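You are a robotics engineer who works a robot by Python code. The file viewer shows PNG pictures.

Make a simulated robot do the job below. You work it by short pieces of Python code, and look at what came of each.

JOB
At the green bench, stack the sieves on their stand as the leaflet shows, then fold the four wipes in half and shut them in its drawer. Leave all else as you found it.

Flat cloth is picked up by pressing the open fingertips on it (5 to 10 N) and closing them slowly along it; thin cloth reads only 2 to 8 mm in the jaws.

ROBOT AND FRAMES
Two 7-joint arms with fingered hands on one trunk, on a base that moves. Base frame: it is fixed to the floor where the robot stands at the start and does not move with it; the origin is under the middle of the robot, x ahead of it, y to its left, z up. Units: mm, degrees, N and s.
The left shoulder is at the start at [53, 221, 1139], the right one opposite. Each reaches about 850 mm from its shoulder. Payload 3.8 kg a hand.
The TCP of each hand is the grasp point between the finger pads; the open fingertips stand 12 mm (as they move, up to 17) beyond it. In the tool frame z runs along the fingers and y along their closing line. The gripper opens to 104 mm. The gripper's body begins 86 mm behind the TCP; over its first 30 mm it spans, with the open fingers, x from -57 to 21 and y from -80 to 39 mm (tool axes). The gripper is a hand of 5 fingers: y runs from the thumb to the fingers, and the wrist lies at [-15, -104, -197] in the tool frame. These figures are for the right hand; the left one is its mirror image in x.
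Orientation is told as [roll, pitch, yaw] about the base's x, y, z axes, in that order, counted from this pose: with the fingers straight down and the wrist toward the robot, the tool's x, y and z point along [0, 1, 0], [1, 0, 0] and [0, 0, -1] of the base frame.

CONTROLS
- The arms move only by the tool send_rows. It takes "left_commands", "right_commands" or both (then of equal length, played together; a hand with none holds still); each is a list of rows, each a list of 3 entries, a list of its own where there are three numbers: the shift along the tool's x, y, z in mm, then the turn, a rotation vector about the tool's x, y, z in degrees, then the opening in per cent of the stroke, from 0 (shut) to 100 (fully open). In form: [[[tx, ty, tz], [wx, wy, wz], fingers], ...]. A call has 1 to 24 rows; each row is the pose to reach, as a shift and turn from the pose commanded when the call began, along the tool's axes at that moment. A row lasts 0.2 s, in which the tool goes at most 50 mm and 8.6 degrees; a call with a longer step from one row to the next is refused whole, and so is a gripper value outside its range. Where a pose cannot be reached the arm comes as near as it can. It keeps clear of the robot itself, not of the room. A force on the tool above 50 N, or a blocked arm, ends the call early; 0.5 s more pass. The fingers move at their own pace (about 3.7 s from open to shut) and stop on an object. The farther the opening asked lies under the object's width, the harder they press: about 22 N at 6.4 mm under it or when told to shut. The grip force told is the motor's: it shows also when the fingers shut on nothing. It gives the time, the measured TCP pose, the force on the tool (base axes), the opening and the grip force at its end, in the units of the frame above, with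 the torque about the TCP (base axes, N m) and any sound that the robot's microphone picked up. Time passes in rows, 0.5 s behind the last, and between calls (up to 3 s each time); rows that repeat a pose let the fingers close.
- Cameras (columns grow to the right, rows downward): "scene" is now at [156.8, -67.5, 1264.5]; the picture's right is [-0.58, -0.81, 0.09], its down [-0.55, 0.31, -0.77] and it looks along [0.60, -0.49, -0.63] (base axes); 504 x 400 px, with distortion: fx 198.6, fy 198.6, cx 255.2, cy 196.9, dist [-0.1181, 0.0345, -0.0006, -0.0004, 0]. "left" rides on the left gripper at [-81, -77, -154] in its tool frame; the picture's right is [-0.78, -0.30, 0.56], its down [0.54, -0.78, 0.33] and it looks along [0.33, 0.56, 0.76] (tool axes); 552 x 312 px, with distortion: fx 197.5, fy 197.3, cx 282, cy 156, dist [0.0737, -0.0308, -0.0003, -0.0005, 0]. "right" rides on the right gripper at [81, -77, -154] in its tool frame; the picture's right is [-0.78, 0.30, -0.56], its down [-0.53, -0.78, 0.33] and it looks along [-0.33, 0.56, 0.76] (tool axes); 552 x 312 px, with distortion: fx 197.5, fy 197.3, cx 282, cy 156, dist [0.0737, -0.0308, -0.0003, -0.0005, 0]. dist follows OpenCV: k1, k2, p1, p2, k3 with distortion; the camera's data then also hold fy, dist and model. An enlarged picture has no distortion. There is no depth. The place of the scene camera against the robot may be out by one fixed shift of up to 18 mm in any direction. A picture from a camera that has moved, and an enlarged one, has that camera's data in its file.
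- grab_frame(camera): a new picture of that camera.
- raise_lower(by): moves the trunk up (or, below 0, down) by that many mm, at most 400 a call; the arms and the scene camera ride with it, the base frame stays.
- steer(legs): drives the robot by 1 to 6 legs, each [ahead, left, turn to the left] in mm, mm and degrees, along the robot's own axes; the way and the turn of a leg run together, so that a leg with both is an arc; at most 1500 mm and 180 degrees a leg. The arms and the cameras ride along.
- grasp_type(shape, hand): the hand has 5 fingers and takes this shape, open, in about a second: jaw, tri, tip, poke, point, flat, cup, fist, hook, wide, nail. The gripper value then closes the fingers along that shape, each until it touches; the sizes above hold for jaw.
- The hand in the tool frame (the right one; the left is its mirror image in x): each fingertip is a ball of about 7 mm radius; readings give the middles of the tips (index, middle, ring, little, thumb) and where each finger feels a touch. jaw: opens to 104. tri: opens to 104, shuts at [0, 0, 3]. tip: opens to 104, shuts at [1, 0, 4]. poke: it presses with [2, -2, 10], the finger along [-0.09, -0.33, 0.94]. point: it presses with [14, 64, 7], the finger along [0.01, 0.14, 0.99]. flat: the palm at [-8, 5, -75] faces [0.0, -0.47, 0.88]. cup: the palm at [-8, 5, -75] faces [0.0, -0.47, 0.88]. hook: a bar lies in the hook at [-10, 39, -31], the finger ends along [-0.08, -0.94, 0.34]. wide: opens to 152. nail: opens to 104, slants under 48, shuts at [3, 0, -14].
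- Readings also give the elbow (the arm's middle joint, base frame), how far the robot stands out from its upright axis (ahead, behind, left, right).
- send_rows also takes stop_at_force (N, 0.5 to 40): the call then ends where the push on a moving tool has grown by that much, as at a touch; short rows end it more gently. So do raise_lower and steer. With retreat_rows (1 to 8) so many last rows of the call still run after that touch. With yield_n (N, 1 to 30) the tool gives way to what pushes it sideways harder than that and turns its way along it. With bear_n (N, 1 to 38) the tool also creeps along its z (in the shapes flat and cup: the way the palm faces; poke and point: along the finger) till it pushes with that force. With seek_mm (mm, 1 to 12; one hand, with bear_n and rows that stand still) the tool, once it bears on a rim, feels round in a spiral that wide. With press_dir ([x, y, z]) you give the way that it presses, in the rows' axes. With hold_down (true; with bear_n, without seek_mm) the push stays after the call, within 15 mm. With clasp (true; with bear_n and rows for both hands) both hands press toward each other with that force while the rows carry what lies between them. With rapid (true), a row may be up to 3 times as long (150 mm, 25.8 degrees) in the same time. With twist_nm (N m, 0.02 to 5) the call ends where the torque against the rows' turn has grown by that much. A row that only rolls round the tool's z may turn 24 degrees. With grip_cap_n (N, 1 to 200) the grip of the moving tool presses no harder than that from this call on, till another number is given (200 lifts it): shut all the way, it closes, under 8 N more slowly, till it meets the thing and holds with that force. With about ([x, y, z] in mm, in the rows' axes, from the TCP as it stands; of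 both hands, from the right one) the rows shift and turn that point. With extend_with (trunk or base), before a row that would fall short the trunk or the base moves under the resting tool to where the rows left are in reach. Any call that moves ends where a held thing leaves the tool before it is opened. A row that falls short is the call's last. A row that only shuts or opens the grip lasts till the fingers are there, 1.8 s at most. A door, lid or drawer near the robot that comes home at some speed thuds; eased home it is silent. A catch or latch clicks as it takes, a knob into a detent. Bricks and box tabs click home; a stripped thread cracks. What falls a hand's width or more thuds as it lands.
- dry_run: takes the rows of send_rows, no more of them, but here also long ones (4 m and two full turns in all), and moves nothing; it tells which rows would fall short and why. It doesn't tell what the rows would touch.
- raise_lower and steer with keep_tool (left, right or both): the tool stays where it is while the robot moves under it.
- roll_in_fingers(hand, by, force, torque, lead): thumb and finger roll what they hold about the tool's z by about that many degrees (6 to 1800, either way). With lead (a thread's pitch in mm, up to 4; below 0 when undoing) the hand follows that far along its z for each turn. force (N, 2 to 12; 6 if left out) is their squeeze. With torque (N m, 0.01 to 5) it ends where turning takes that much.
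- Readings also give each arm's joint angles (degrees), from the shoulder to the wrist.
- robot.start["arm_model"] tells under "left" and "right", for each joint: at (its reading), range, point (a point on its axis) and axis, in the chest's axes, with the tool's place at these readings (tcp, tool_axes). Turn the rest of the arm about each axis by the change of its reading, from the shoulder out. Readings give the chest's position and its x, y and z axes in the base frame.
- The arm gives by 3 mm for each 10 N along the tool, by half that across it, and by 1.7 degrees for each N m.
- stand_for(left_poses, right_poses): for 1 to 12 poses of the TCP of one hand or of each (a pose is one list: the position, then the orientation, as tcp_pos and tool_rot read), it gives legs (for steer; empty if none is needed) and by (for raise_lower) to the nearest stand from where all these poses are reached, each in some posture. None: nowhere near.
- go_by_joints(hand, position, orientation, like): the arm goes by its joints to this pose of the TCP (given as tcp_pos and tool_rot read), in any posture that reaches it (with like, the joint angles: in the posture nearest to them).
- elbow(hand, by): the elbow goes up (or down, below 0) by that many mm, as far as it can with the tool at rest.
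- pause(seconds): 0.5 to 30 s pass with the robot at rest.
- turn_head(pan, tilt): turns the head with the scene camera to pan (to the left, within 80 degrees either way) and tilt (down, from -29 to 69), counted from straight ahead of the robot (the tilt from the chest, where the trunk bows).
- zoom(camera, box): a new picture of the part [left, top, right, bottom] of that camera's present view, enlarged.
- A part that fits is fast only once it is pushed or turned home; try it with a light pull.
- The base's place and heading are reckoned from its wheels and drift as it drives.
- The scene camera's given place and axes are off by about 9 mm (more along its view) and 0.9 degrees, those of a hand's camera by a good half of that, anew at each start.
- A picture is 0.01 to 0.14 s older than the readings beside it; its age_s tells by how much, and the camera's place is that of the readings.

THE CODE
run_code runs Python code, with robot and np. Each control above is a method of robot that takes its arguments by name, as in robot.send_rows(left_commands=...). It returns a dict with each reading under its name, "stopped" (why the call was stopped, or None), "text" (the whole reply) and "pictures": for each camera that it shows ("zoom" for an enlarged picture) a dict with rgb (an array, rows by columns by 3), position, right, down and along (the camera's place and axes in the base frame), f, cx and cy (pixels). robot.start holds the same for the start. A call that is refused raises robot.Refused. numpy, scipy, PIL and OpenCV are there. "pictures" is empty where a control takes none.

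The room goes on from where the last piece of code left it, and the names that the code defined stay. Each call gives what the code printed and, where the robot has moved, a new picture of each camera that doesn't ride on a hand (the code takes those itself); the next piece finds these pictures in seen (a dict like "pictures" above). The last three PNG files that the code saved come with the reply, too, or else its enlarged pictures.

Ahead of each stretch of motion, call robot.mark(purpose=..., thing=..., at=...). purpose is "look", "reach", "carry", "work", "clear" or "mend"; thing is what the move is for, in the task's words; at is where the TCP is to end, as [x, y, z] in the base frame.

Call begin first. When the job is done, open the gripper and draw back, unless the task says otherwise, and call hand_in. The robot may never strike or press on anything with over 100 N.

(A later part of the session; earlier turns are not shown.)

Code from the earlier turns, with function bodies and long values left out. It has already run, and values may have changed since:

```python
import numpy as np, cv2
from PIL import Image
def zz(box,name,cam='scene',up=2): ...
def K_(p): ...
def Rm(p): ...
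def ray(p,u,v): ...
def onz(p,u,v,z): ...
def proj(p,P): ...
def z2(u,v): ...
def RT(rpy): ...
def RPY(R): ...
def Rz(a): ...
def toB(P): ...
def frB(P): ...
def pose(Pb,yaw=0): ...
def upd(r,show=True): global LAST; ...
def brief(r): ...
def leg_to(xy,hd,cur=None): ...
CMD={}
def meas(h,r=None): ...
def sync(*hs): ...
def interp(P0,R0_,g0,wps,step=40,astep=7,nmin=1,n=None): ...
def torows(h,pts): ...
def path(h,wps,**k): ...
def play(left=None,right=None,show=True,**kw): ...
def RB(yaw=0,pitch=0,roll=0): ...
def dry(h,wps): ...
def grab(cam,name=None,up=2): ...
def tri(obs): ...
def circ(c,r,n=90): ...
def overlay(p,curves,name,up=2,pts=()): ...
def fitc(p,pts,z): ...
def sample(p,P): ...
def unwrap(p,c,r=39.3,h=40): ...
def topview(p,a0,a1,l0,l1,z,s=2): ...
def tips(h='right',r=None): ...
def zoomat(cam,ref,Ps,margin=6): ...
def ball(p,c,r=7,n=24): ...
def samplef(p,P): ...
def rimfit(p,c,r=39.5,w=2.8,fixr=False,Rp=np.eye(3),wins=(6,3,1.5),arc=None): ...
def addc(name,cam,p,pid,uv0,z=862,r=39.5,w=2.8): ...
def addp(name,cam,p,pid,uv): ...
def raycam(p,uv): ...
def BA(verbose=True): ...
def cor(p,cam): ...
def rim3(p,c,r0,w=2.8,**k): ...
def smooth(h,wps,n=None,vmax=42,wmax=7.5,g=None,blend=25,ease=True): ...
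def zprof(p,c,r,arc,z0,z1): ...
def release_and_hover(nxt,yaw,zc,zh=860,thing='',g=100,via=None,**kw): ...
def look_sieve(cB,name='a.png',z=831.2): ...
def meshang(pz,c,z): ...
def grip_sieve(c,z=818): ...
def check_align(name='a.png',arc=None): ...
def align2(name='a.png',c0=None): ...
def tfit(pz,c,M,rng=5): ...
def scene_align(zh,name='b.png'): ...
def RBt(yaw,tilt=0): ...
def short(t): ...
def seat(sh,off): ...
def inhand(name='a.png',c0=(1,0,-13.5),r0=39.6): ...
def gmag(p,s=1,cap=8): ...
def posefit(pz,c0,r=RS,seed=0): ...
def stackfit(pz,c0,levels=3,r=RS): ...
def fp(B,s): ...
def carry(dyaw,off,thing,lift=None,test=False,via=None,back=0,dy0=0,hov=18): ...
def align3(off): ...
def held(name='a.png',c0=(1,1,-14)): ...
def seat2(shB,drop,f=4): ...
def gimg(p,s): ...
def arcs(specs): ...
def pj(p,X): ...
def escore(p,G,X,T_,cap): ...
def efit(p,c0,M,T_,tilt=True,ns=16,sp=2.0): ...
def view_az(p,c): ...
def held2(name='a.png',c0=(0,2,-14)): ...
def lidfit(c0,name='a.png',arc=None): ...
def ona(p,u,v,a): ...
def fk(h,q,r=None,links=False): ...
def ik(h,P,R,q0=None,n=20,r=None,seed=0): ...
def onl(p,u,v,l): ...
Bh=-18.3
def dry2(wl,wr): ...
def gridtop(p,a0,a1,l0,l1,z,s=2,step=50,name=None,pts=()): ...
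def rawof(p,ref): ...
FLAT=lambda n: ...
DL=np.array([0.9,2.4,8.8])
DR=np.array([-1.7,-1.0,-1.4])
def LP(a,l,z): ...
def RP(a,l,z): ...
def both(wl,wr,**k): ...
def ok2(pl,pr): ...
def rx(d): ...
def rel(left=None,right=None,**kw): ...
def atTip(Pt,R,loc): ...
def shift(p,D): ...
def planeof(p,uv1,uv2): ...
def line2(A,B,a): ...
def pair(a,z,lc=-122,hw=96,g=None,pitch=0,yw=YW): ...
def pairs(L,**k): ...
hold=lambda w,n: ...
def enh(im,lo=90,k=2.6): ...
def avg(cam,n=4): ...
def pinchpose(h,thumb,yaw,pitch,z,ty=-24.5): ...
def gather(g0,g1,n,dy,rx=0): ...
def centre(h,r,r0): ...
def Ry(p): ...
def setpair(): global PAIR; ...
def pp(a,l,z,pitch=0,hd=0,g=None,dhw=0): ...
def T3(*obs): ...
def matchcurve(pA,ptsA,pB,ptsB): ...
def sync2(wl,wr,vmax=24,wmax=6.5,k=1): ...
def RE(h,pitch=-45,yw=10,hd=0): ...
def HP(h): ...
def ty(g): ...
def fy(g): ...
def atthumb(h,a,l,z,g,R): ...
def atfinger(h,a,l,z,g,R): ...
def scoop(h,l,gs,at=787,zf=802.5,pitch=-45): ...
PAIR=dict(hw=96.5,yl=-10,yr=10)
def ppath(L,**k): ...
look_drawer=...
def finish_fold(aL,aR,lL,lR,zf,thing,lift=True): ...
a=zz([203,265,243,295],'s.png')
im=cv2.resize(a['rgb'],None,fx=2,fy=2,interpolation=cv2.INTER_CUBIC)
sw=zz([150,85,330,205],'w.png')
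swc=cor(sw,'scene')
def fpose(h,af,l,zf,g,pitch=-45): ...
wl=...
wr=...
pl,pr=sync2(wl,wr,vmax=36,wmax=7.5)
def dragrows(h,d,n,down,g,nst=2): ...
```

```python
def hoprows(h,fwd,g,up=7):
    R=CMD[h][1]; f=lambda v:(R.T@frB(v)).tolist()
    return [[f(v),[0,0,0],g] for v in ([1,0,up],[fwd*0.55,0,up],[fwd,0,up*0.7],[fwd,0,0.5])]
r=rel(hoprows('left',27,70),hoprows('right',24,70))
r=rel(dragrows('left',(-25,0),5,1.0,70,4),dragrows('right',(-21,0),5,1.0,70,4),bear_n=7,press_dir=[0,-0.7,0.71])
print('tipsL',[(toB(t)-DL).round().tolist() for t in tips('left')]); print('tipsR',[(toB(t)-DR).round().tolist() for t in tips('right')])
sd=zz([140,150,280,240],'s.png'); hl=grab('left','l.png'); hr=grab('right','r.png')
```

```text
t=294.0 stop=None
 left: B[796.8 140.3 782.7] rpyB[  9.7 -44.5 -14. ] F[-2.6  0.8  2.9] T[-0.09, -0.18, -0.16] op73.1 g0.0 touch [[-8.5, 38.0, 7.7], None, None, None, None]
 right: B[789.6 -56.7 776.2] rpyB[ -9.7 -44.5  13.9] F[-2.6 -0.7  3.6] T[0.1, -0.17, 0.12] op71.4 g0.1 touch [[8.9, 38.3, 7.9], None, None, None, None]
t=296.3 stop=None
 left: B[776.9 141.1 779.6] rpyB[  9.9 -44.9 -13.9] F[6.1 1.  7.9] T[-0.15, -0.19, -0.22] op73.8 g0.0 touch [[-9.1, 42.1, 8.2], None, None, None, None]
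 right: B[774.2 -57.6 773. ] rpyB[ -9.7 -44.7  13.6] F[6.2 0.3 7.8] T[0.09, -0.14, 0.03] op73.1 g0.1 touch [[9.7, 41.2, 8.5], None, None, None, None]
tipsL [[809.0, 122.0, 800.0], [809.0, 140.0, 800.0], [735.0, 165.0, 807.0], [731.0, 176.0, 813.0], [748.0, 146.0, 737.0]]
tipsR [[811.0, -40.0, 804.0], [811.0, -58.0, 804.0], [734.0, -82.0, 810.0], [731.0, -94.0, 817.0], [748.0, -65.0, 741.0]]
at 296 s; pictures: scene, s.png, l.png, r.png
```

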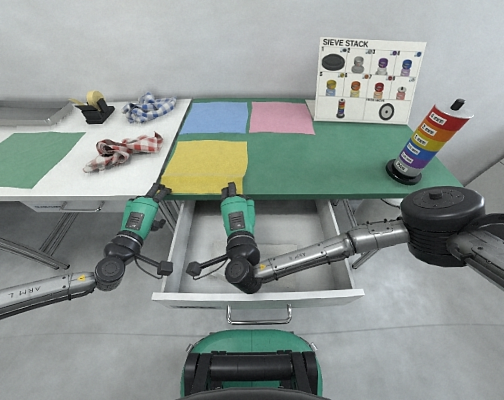

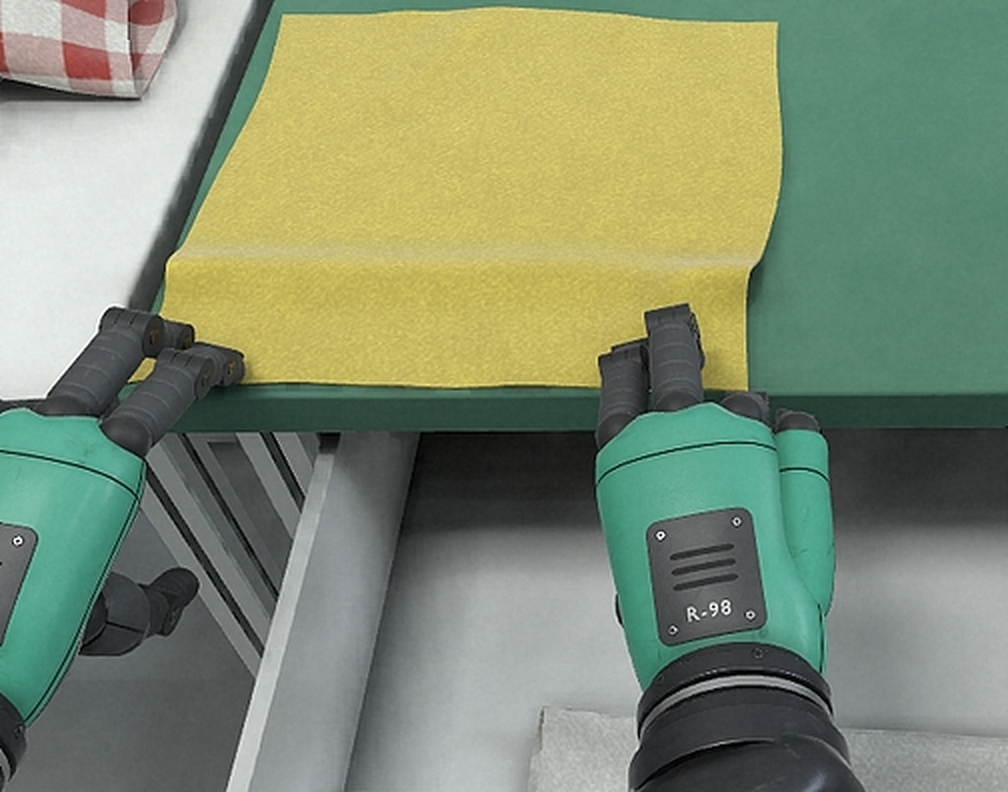

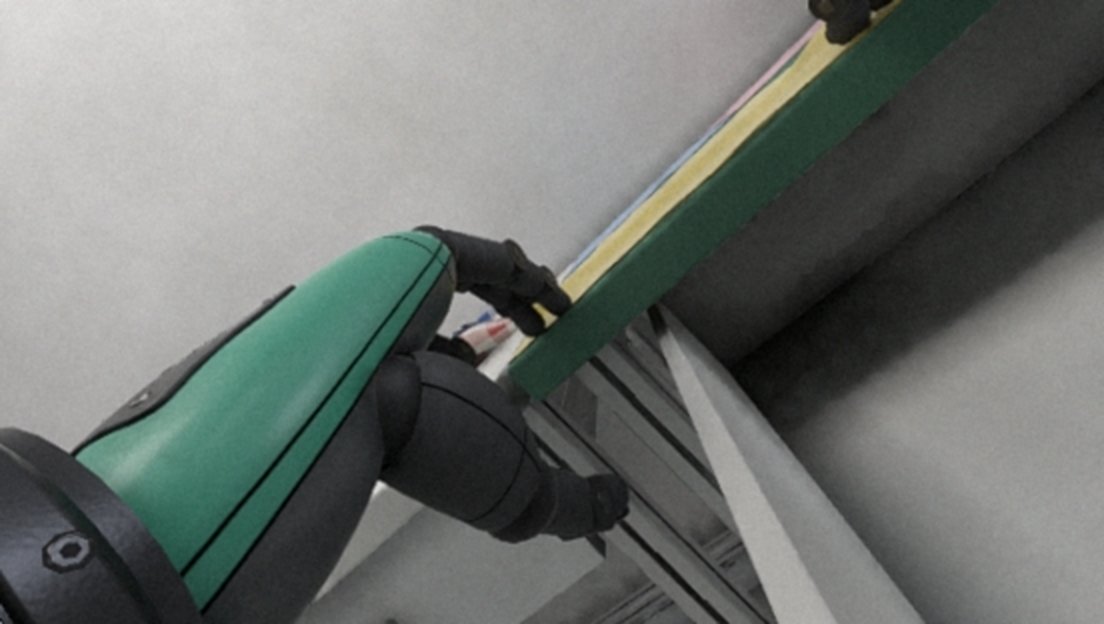

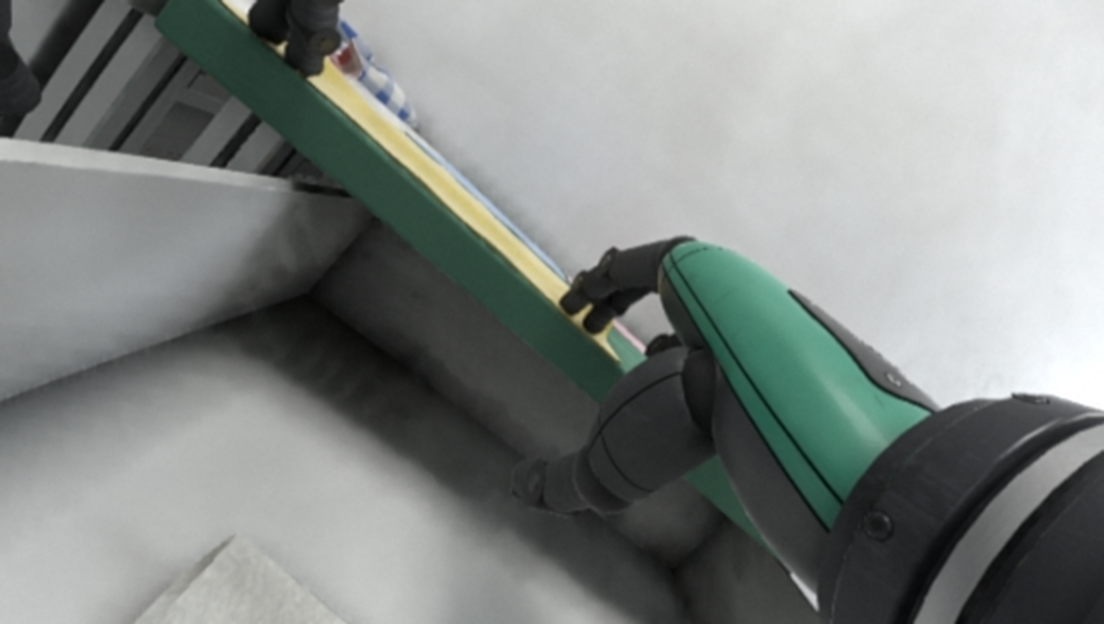

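```python
def RE(h,pitch=-45,yw=8,hd=0):
    # rigid pair: level fingertips at pitch -45
    return Rz(Bh)@Rz(hd)@Ry(pitch+45)@Rz(-yw if h=='left' else yw)@Ry(-45)@RT([0,0,0])
r=rel([[(CMD['left'][1].T@np.array([0,0,z])).tolist(),[0,0,0],70] for z in (8,15)],[[(CMD['right'][1].T@np.array([0,0,z])).tolist(),[0,0,0],70] for z in (8,15)])
wl=[fpose('left',849,137,811,70),fpose('left',849,137,803,70)]; wr=[fpose('right',848,-55,814,70),fpose('right',848,-55,806,70)]
pl,pr=sync2(wl,wr,vmax=16,k=0.5)
if ok2(pl,pr):
    robot.mark(purpose='mend',thing='yellow wipe',at=wr[-1][0].tolist())
    r=play(left=pl,right=pr)
    print('tipsL',[(toB(t)-DL).round().tolist() for t in tips('left')]); print('tipsR',[(toB(t)-DR).round().tolist() for t in tips('right')])
    s0=zz([140,150,280,240],'s0.png')
    r=rel(dragrows('left',(-31,0),6,3.5,70,4),dragrows('right',(-30,0),6,3.5,70,4),bear_n=8,press_dir=[0,-0.7,0.71])
    print('tipsL',[(toB(t)-DL).round().tolist() for t in tips('left')]); print('tipsR',[(toB(t)-DR).round().tolist() for t in tips('right')])
    sd=zz([140,150,280,240],'s.png'); hr=grab('right','r.png')
```

```text
t=297.2 stop=None
 left: B[772.9 140.5 789.9] rpyB[  9.7 -44.1 -13.9] F[-0.2  1.1  0.3] T[-0.04, -0.03, -0.17] op67.2 g0.2 touch None
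 right: B[770.7 -57.4 784.3] rpyB[ -9.8 -44.1  13.9] F[ 0.2 -0.3  0.2] T[0.03, -0.01, 0.08] op66.1 g0.1 touch None
t=298.8 stop=None
 left: B[816.7 139.4 783.4] rpyB[  0.3 -44.9  -8.3] F[-0.2  1.1 -0.3] T[-0.03, -0.02, -0.19] op73.5 g0.0 q[42.1, 69.9, -77.6, 112.9, -55.5, -45.7, 123.4] elB[ 416.   385.2 1026. ]
 right: B[813.3 -55.5 776.1] rpyB[ -0.2 -44.9   7.9] F[-0.3 -0.2 -0.4] T[0.04, -0.05, 0.04] op71.4 g0.0 q[72.1, 19.0, -112.0, 98.0, -28.0, -80.3, 113.0] elB[ 582.5 -391.9  990. ]
  >> left joints allow a turn about the tool's z of: [50.0, -210.0] | right joints allow a turn about the tool's z of: [130.0, -340.0]
tipsL [[847.0, 125.0, 802.0], [849.0, 141.0, 802.0], [776.0, 168.0, 809.0], [773.0, 180.0, 813.0], [788.0, 141.0, 741.0]]
tipsR [[847.0, -42.0, 805.0], [849.0, -59.0, 806.0], [774.0, -84.0, 811.0], [771.0, -97.0, 816.0], [787.0, -58.0, 744.0]]
t=301.2 stop=None
 left: B[790.1 139.9 780.1] rpyB[  0.4 -45.8  -8.3] F[7.  0.3 9.8] T[-0.06, -0.2, -0.21] op74.9 g0.1 touch None
 right: B[787.2 -56.4 772.6] rpyB[ -0.  -45.9   7.5] F[ 7.8 -0.3 10.8] T[0.06, -0.17, 0.03] op72.8 g0.0 touch [None, [-8.2, 40.8, 8.5], None, None, None]
tipsL [[822.0, 124.0, 801.0], [825.0, 142.0, 801.0], [749.0, 168.0, 805.0], [745.0, 180.0, 809.0], [762.0, 141.0, 737.0]]
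tipsR [[822.0, -42.0, 804.0], [824.0, -59.0, 804.0], [747.0, -86.0, 809.0], [744.0, -98.0, 812.0], [761.0, -60.0, 740.0]]
at 301 s; pictures: scene, s0.png, s.png, r.png
```

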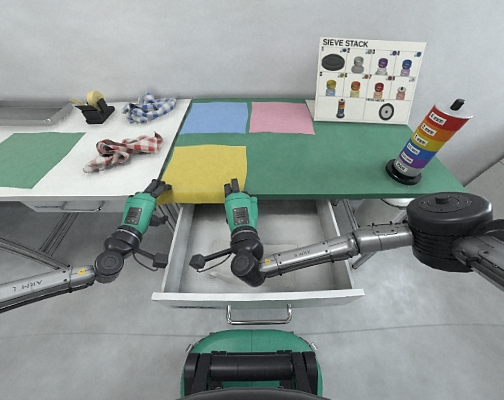

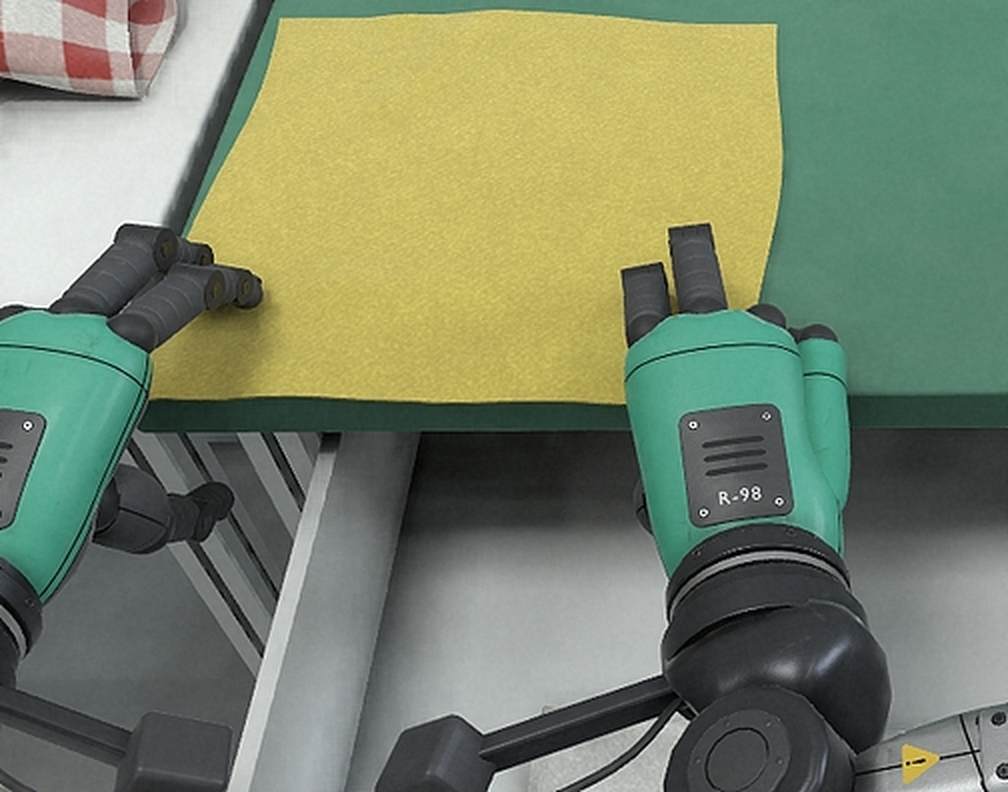

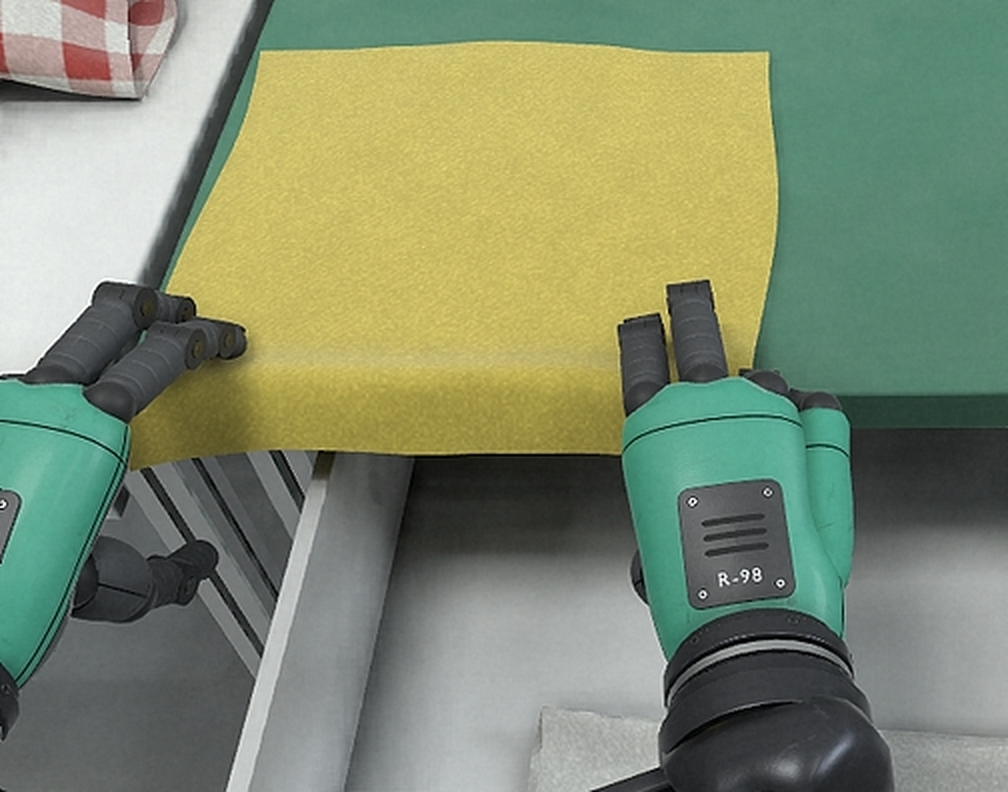

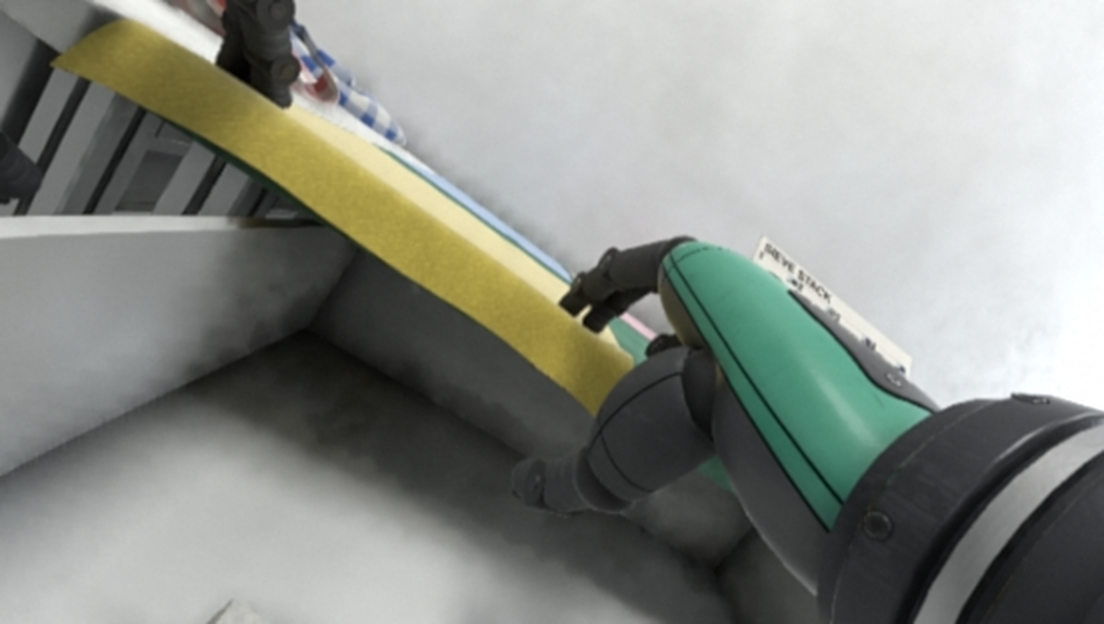

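```python
sd=zz([140,170,260,230],'s.png'); hl=grab('left','l.png'); hr=grab('right')
sdc=cor(sd,'scene'); hlc=shift(cor(hl,'left'),DL); hrc=shift(cor(hr,'right'),DR)
def edge_pts(p,cols,hue,frm='bottom'):
    pass
sd0=cor(zz([140,150,280,240],'w.png'),'scene')
_=matchcurve(sd0,[(135,468),(180,460),(250,452),(330,453),(400,455),(500,454),(600,454),(620,455)],hrc,[(52,65),(100,85),(150,112),(220,152),(290,196),(340,232),(410,278),(470,318),(520,355),(560,388),(592,414)])
```

```text
(135, 468) [54. 66.] [778. 159. 772.] [0.0, 0.0]
(180, 460) [113.  92.] [779. 140. 775.] [0.1, 0.1]
(250, 452) [200. 140.] [781. 113. 778.] [0.0, 0.0]
(330, 453) [286. 194.] [779.  80. 780.] [0.0, 0.0]
(400, 455) [353. 241.] [778.  53. 779.] [0.0, 0.0]
(500, 454) [441. 299.] [778.  14. 779.] [0.1, 0.1]
(600, 454) [515. 351.] [779. -25. 778.] [0.2, 0.2]
(620, 455) [530. 363.] [778. -33. 777.] [0.2, 0.2]
at 301 s; pictures: s.png, l.png, w.png
```

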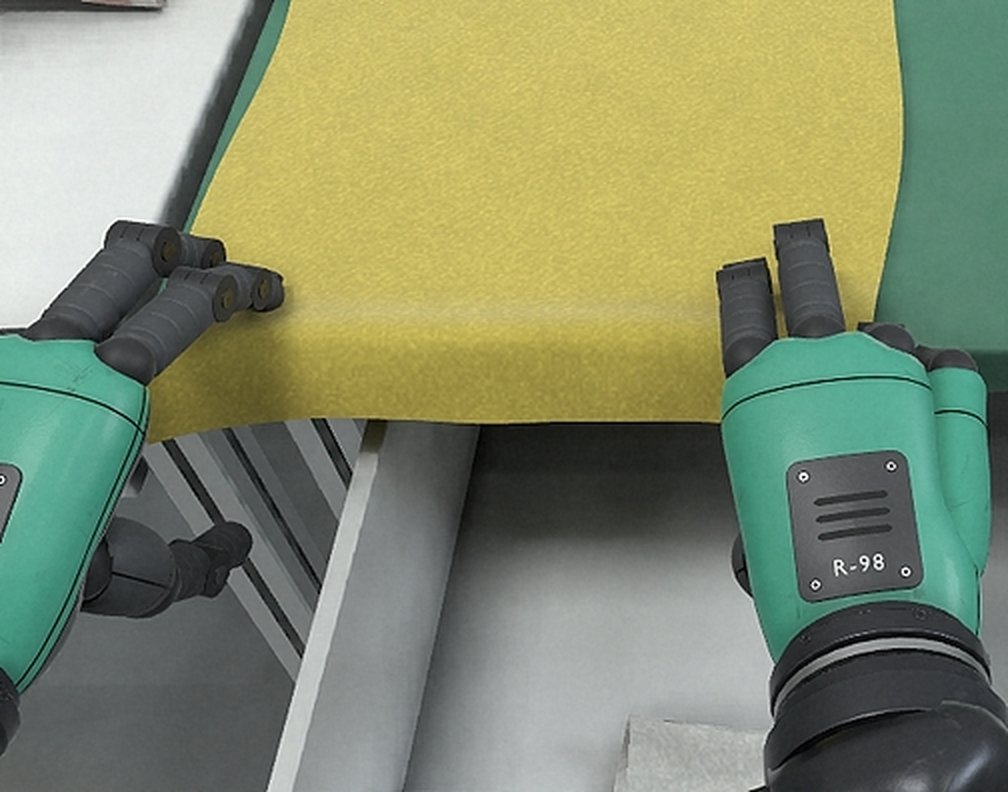

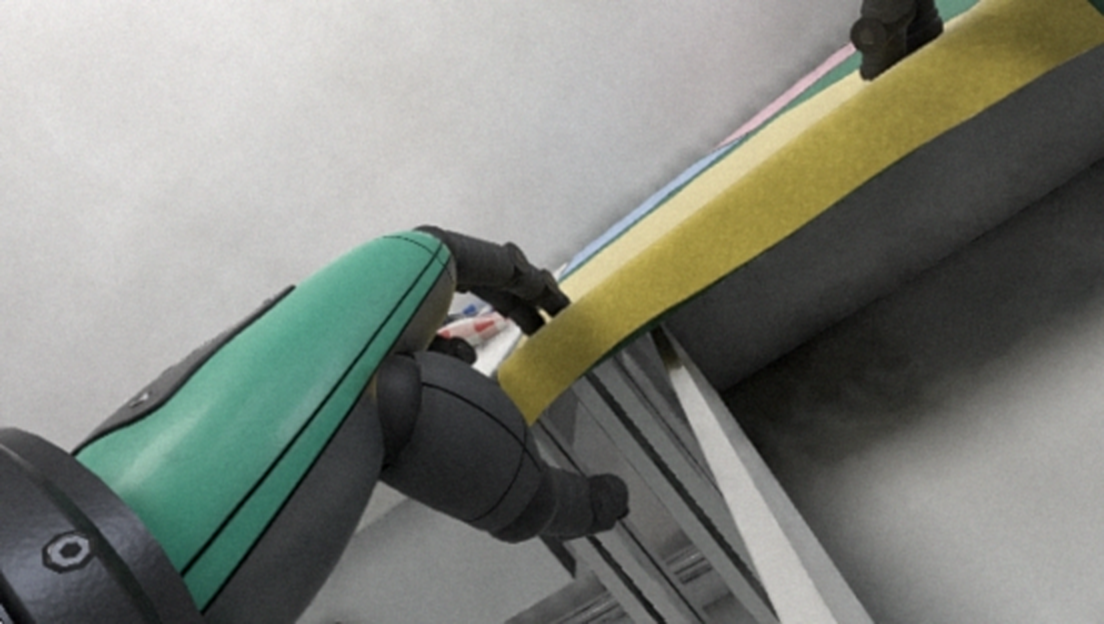

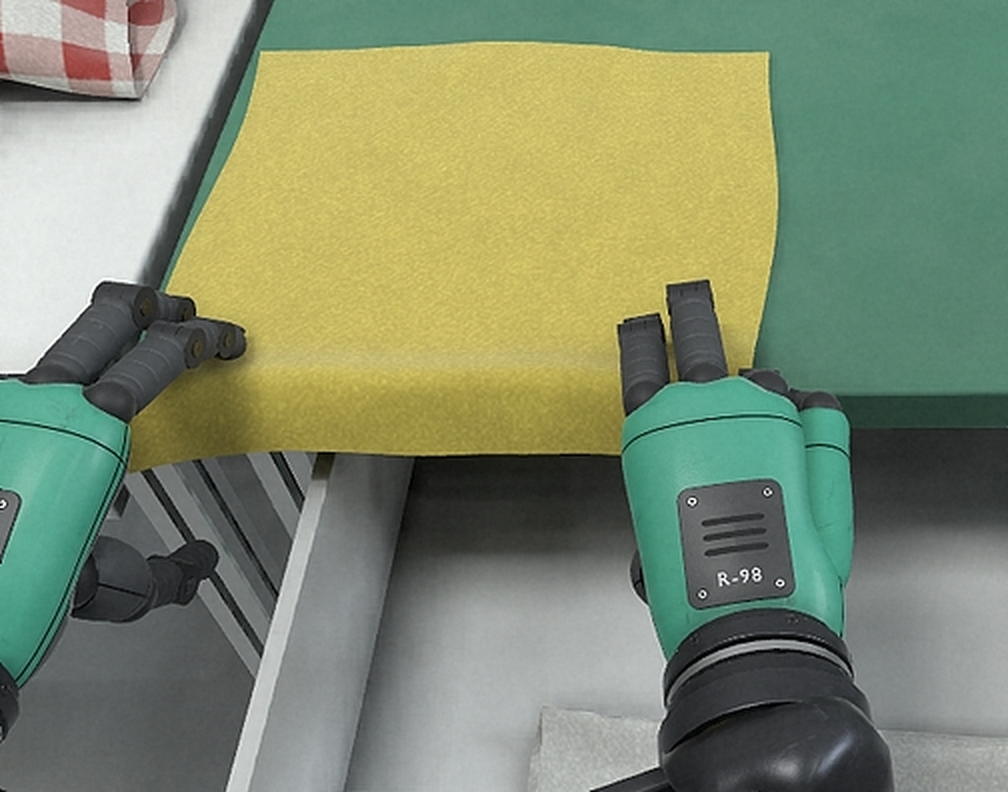

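```python
def wrow(h,v,g): return [(CMD[h][1].T@frB(v)).tolist(),[0,0,0],g]
r=rel([wrow('left',v,70) for v in ([2,0,5],[6,0,9])],[wrow('right',v,70) for v in ([2,0,5],[6,0,9])])
def scoop2(h,l,pitch=-50,dz=0,da=0):
    R=RE(h,pitch); out=[]
    for a,z,g in [(780,744,65),(788,746,62),(789,750,57),(789,754,52),(789,758,47),(788,762,42),(786,766,37),(784,770,32),(782,774,27),(781,778,22),(780,781.5,17),(780,785,12),(781,788,6),(783,791,0),(783,791,0),(783,791,0)]:
        t=toB(R@np.array([0,ty(g),3.0])*1000)/1000
        out.append((HP(h)(a+da-t[0],l,z+dz-t[2]),R,g))
    return out
pl=scoop2('left',138); pr=scoop2('right',-56,dz=2)
print([(toB(p[0]+p[1]@np.array([0,fy(p[2]),4]))-DL).round().tolist() for p in pl]); print(toB(pr[0][0]+pr[0][1]@np.array([-15,-104,-197]))-DR)
if ok2(pl,pr):
    robot.mark(purpose='reach',thing='yellow wipe',at=pr[-1][0].tolist())
    r=play(left=pl,right=pr)
    print(r['left_fingertips'],r['right_fingertips'])
    sd=zz([140,170,260,230],'s.png'); hl=zz([220,130,380,240],'l.png',cam='left'); hr=zz([190,130,350,240],'r.png',cam='right')
```

```text
t=302.3 stop=None
 left: B[793.5 139.1 785.9] rpyB[  0.3 -45.3  -8.3] F[ 2.1 -0.4  3.8] T[-0.03, -0.13, -0.23] op67.2 g0.1 touch None
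 right: B[790.3 -55.3 778.9] rpyB[ -0.1 -45.4   7.8] F[1.7 0.8 4.2] T[0.01, -0.1, 0.03] op65.5 g0.1 touch None
[[833.0, 134.0, 807.0], [839.0, 134.0, 806.0], [837.0, 134.0, 806.0], [834.0, 134.0, 806.0], [830.0, 134.0, 806.0], [826.0, 135.0, 806.0], [821.0, 135.0, 806.0], [816.0, 135.0, 806.0], [810.0, 136.0, 806.0], [806.0, 136.0, 806.0], [802.0, 136.0, 806.0], [798.0, 136.0, 805.0], [795.0, 137.0, 804.0], [793.0, 137.0, 802.0], [793.0, 137.0, 802.0], [793.0, 137.0, 802.0]]
[ 590.6 -100.5  827.1]
t=307.4 stop=None
 left: B[784.6 139.7 806.6] rpyB[  0.8 -49.7  -8.9] F[-0.7 -2.2  4. ] T[0.01, -0.09, -0.23] op1.0 g22.0 q[37.1, 74.5, -76.7, 119.2, -63.2, -51.9, 127.1] elB[ 397.2  394.8 1040.1]
 right: B[782.3 -57.9 798.2] rpyB[ -0.9 -49.8   8.8] F[ 0.5 -0.5  3.3] T[0.02, -0.03, 0.13] op0.0 g22.2 q[70.4, 20.8, -112.7, 104.3, -34.7, -86.7, 111.0] elB[ 576.4 -401.3  983.9]
  >> left_mean force: [-1.25, -0.6, 3.29] | right_mean force: [-0.04, -0.95, 3.29] | left joints allow a turn about the tool's z of: [60.0, -200.0] | right joints allow a turn about the tool's z of: [130.0, -120.0]
[[-9.4, 6.0, 3.2], [9.9, 4.9, 2.3], [24.8, -5.6, -65.3], [37.0, -6.5, -71.1], [-0.4, -2.8, 0.3]] [[8.6, 0.9, 2.8], [-5.1, 10.3, 4.8], [-24.0, -6.0, -63.8], [-35.7, -6.9, -69.8], [-3.3, -3.1, 2.4]]
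at 307 s; pictures: scene, s.png, l.png, r.png
```

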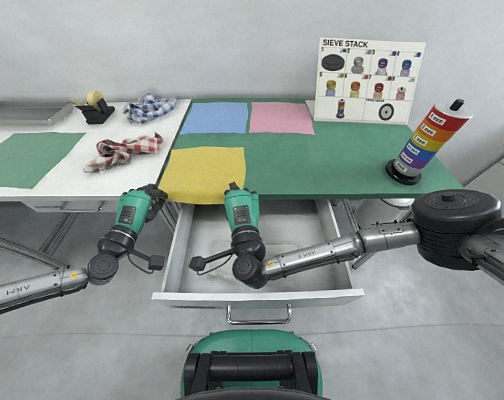

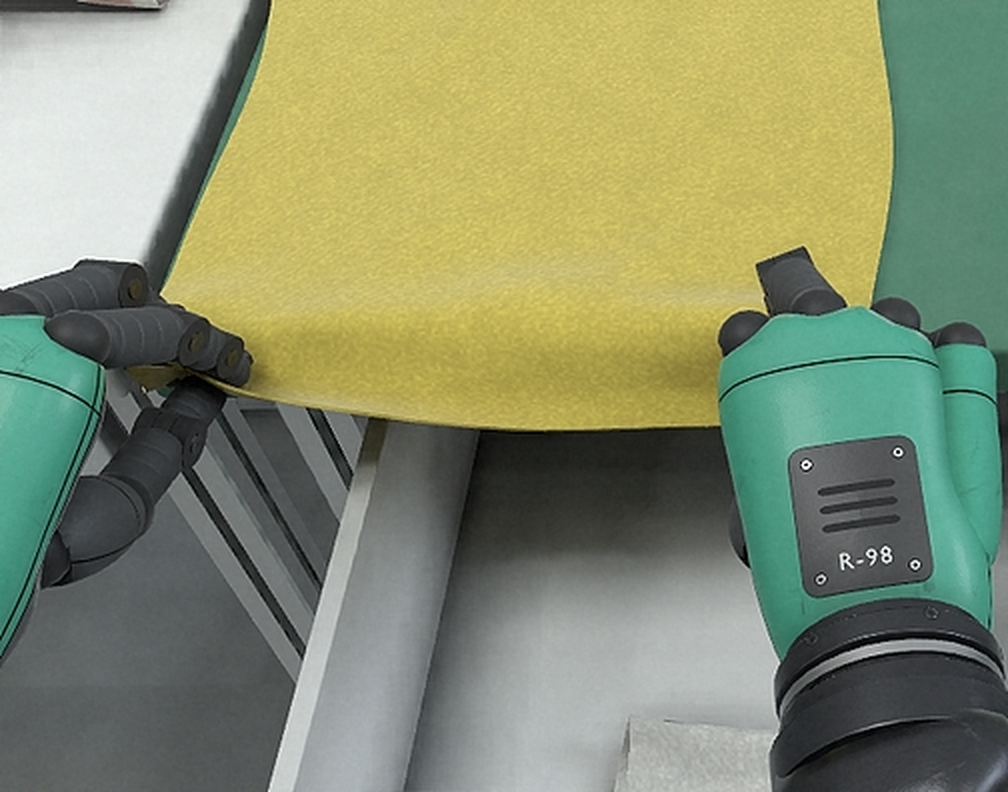

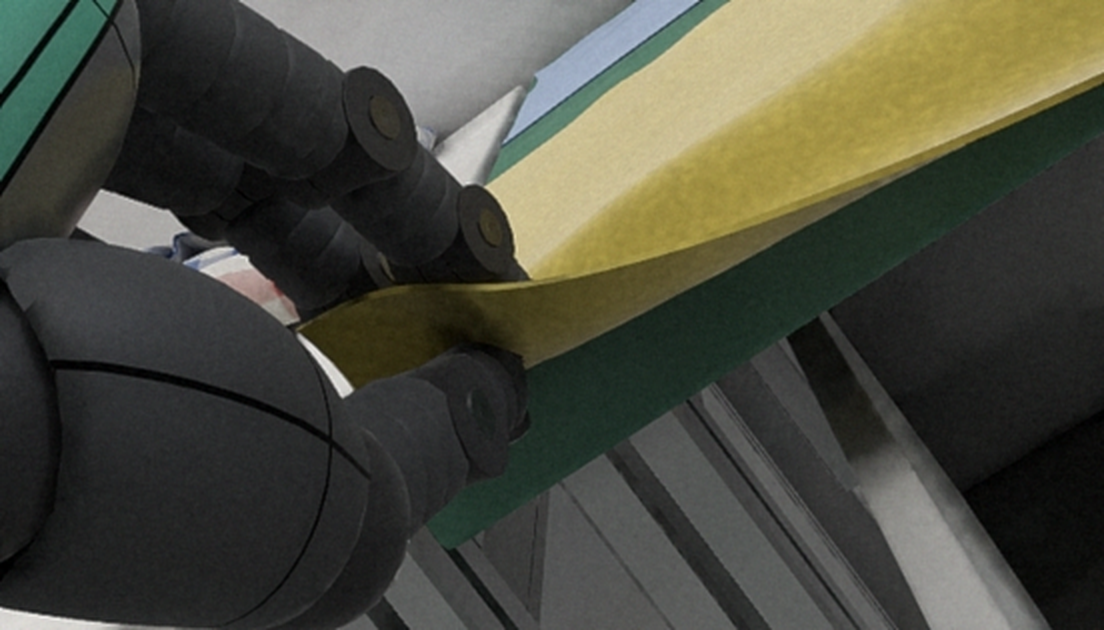

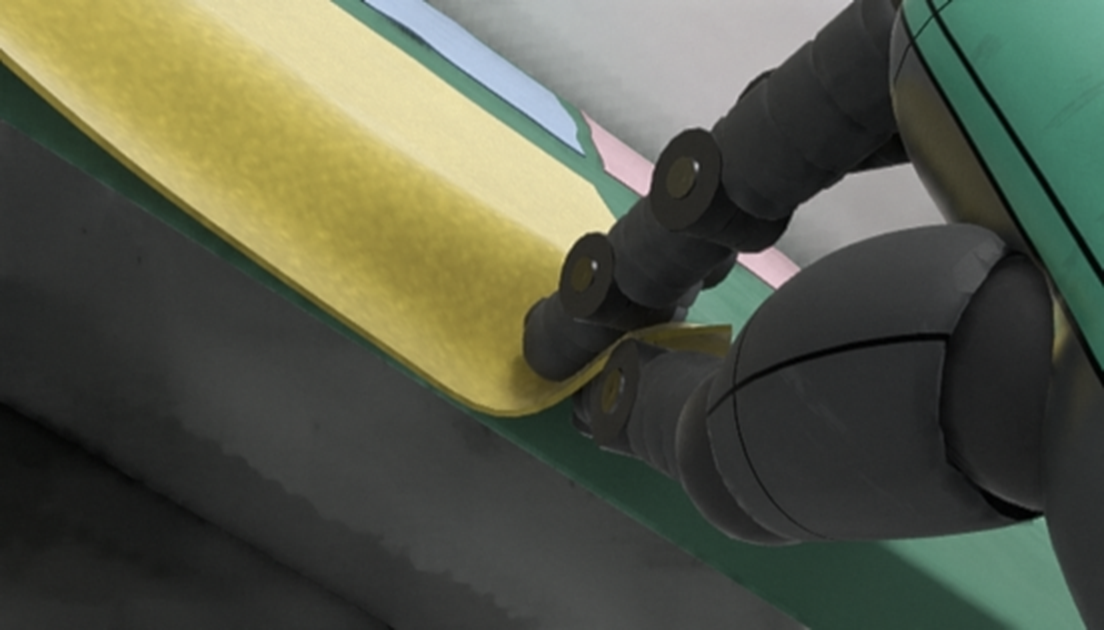

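```python
def pp(a,l,z,pitch=0,hd=0,g=None,dhw=0):
    c=np.array([a,l,z],float); o=Rz(hd)@np.array([0,PAIR['hw']+dhw,0])
    return (LP(*(c+o)),RE('left',pitch,hd=hd),g),(RP(*(c-o)),RE('right',pitch,hd=hd),g)
PAIR['hw']=94.5
L=[(780,41,828,-50),(762,41,915,-28),(733,35,1002,-6),(695,-15,1024,10),(650,-95,1000,22),(606,-112,925,33)]
pl,pr=ppath(L,vmax=30,wmax=7,k=1.5)
print(len(pl),min(np.linalg.norm(a[0]+a[1]@np.array([-81,-77,-154])-b[0]-b[1]@np.array([81,-77,-154])) for a,b in zip(pl,pr)))
if ok2(pl,pr):
    robot.mark(purpose='carry',thing='yellow wipe',at=pr[-1][0].tolist())
    r=play(left=pl,right=pr)
    sd=zz([160,180,350,330],'s.png'); hl=grab('left','l.png'); hr=grab('right','r.png')
```

```text
17 78.15420448686952
t=311.2 stop=None
 left: B[606.6 -14.9 932.2] rpyB[-9.4 33.1 -6.7] F[ 0.2  0.4 -0.2] T[-0.07, -0.0, 0.02] op0.0 g22.5 q[72.1, 50.3, -58.7, 132.7, 82.2, -99.9, 75.6] elB[ 530.7  328.4 1050. ]
 right: B[ 604.1 -208.5  920.8] rpyB[ 9.7 32.9  7. ] F[-0.1  0.2  0.1] T[-0.01, -0.03, -0.01] op0.0 g21.3 q[73.9, 56.2, -62.4, 133.8, 83.2, -95.0, 71.4] elB[ 504.4 -550.4 1063.9]
  >> left joints allow a turn about the tool's z of: [220.0, -140.0] | right joints allow a turn about the tool's z of: [140.0, -220.0]
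at 312 s; pictures: scene, s.png, l.png, r.png
```

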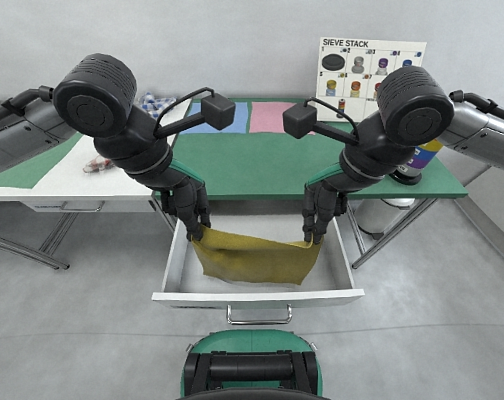

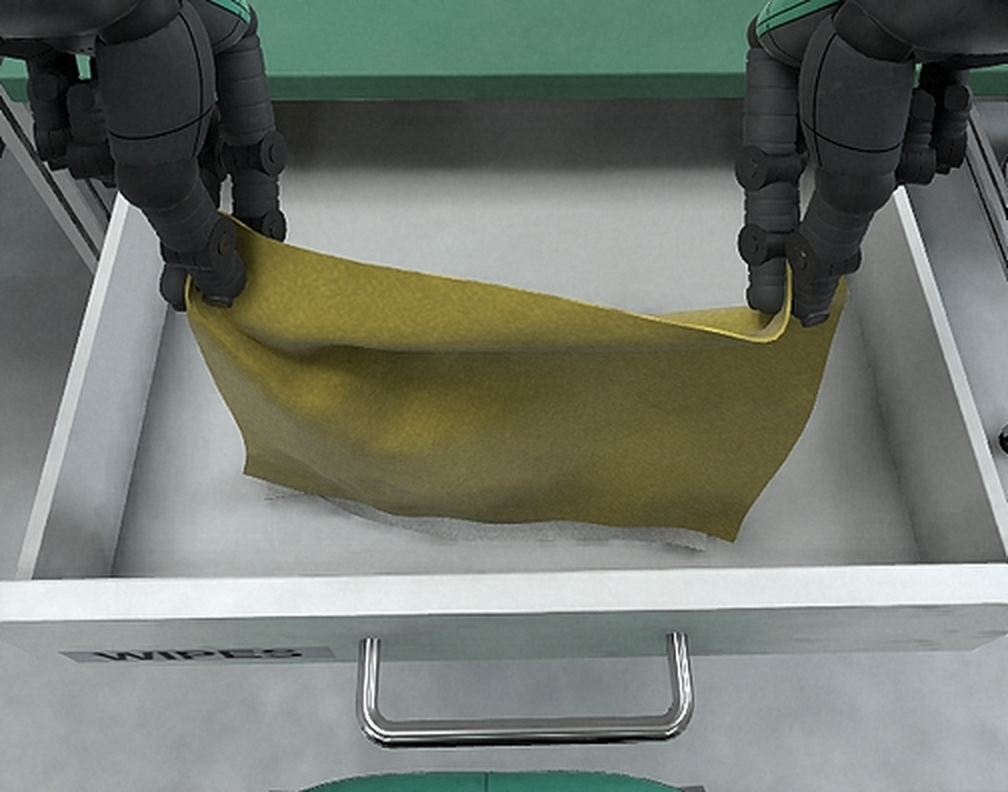

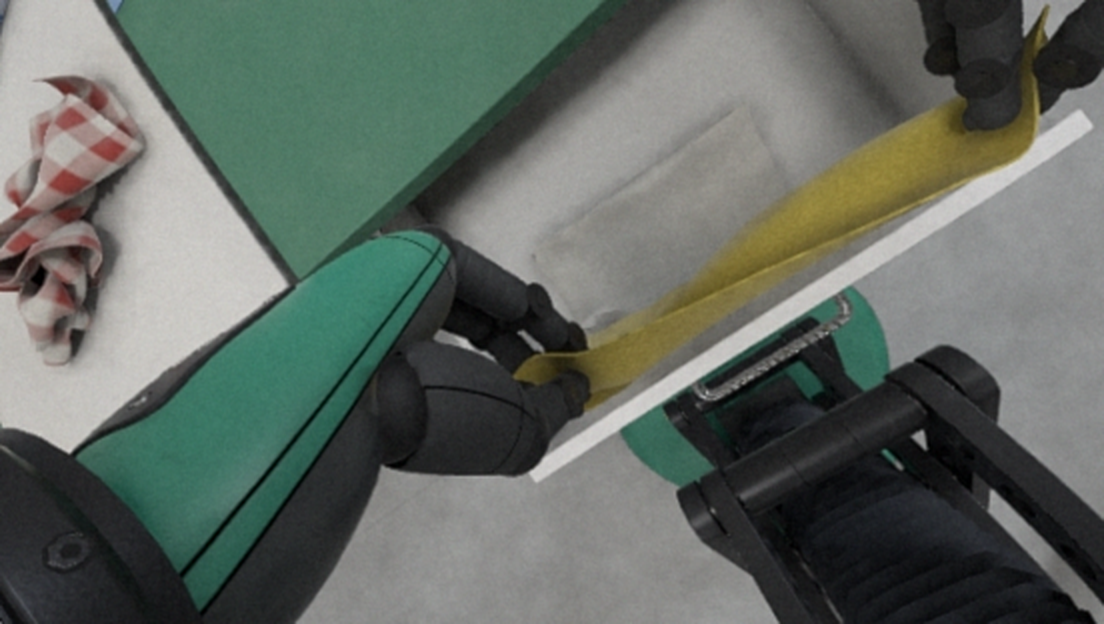

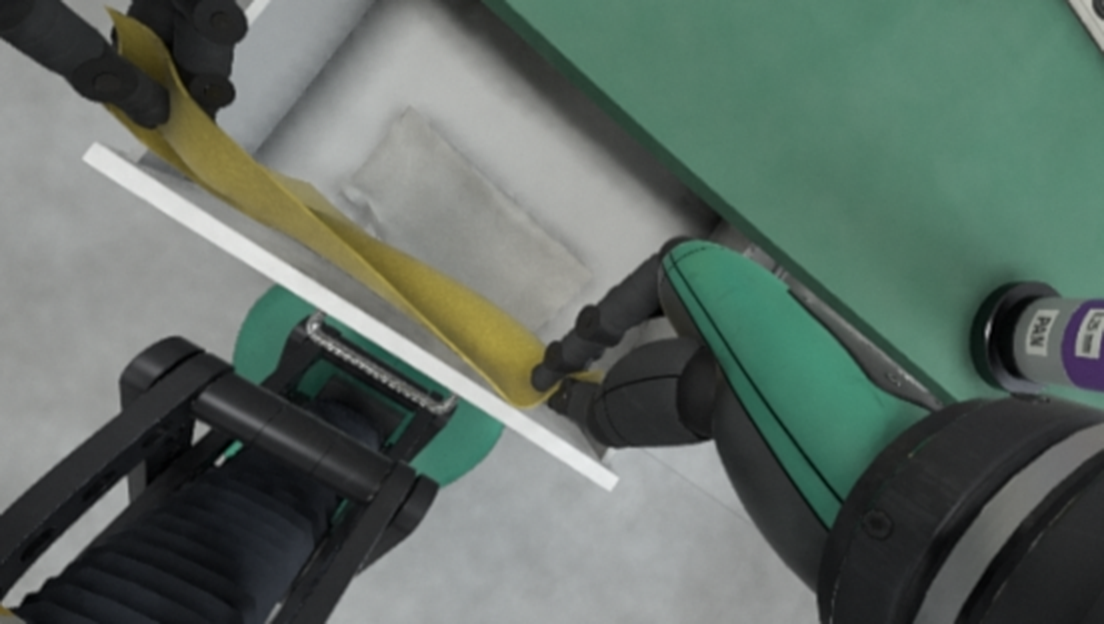

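```python
sync()
def drape(thing,lc=-112,dz=0,da=0,a0=612):
    L=[(a0,lc,890+dz,31),(660+da,lc,873+dz,19),(712+da,lc,846+dz,6),(752+da,lc,796+dz,-7),(757+min(da,0),lc,760+dz,-13),(724+da,lc,756+dz,-7),(692+da,lc,736+dz,0)]
    pl,pr=ppath(L,vmax=18,wmax=6,k=0.8)
    if ok2(pl,pr):
        robot.mark(purpose='work',thing=thing,at=pr[-1][0].tolist())
        return play(left=pl,right=pr)
r=drape('yellow wipe')
look_drawer(666,20,1.4)
```

```text
t=317.0 stop=None
 left: B[693.7 -14.8 745.2] rpyB[-5.7 -0.4 -5.4] F[ 0.3  0.7 -0.2] T[-0.11, 0.02, -0.07] op0.0 g21.4 q[51.9, 53.0, -79.5, 127.3, 15.9, -68.4, 79.0] elB[479.9 335.6 987.9]
 right: B[ 690.8 -207.8  735.7] rpyB[ 5.5 -0.4  5.7] F[-0.   0.4 -0.3] T[-0.04, -0.01, -0.01] op0.0 g22.4 q[52.7, 56.3, -81.5, 127.0, 15.7, -64.1, 78.5] elB[ 463.5 -548.3  998.9]
  >> left joints allow a turn about the tool's z of: [240.0, -100.0] | right joints allow a turn about the tool's z of: [100.0, -50.0]
at 317 s; pictures: scene, s.png, l.png, r.png
```

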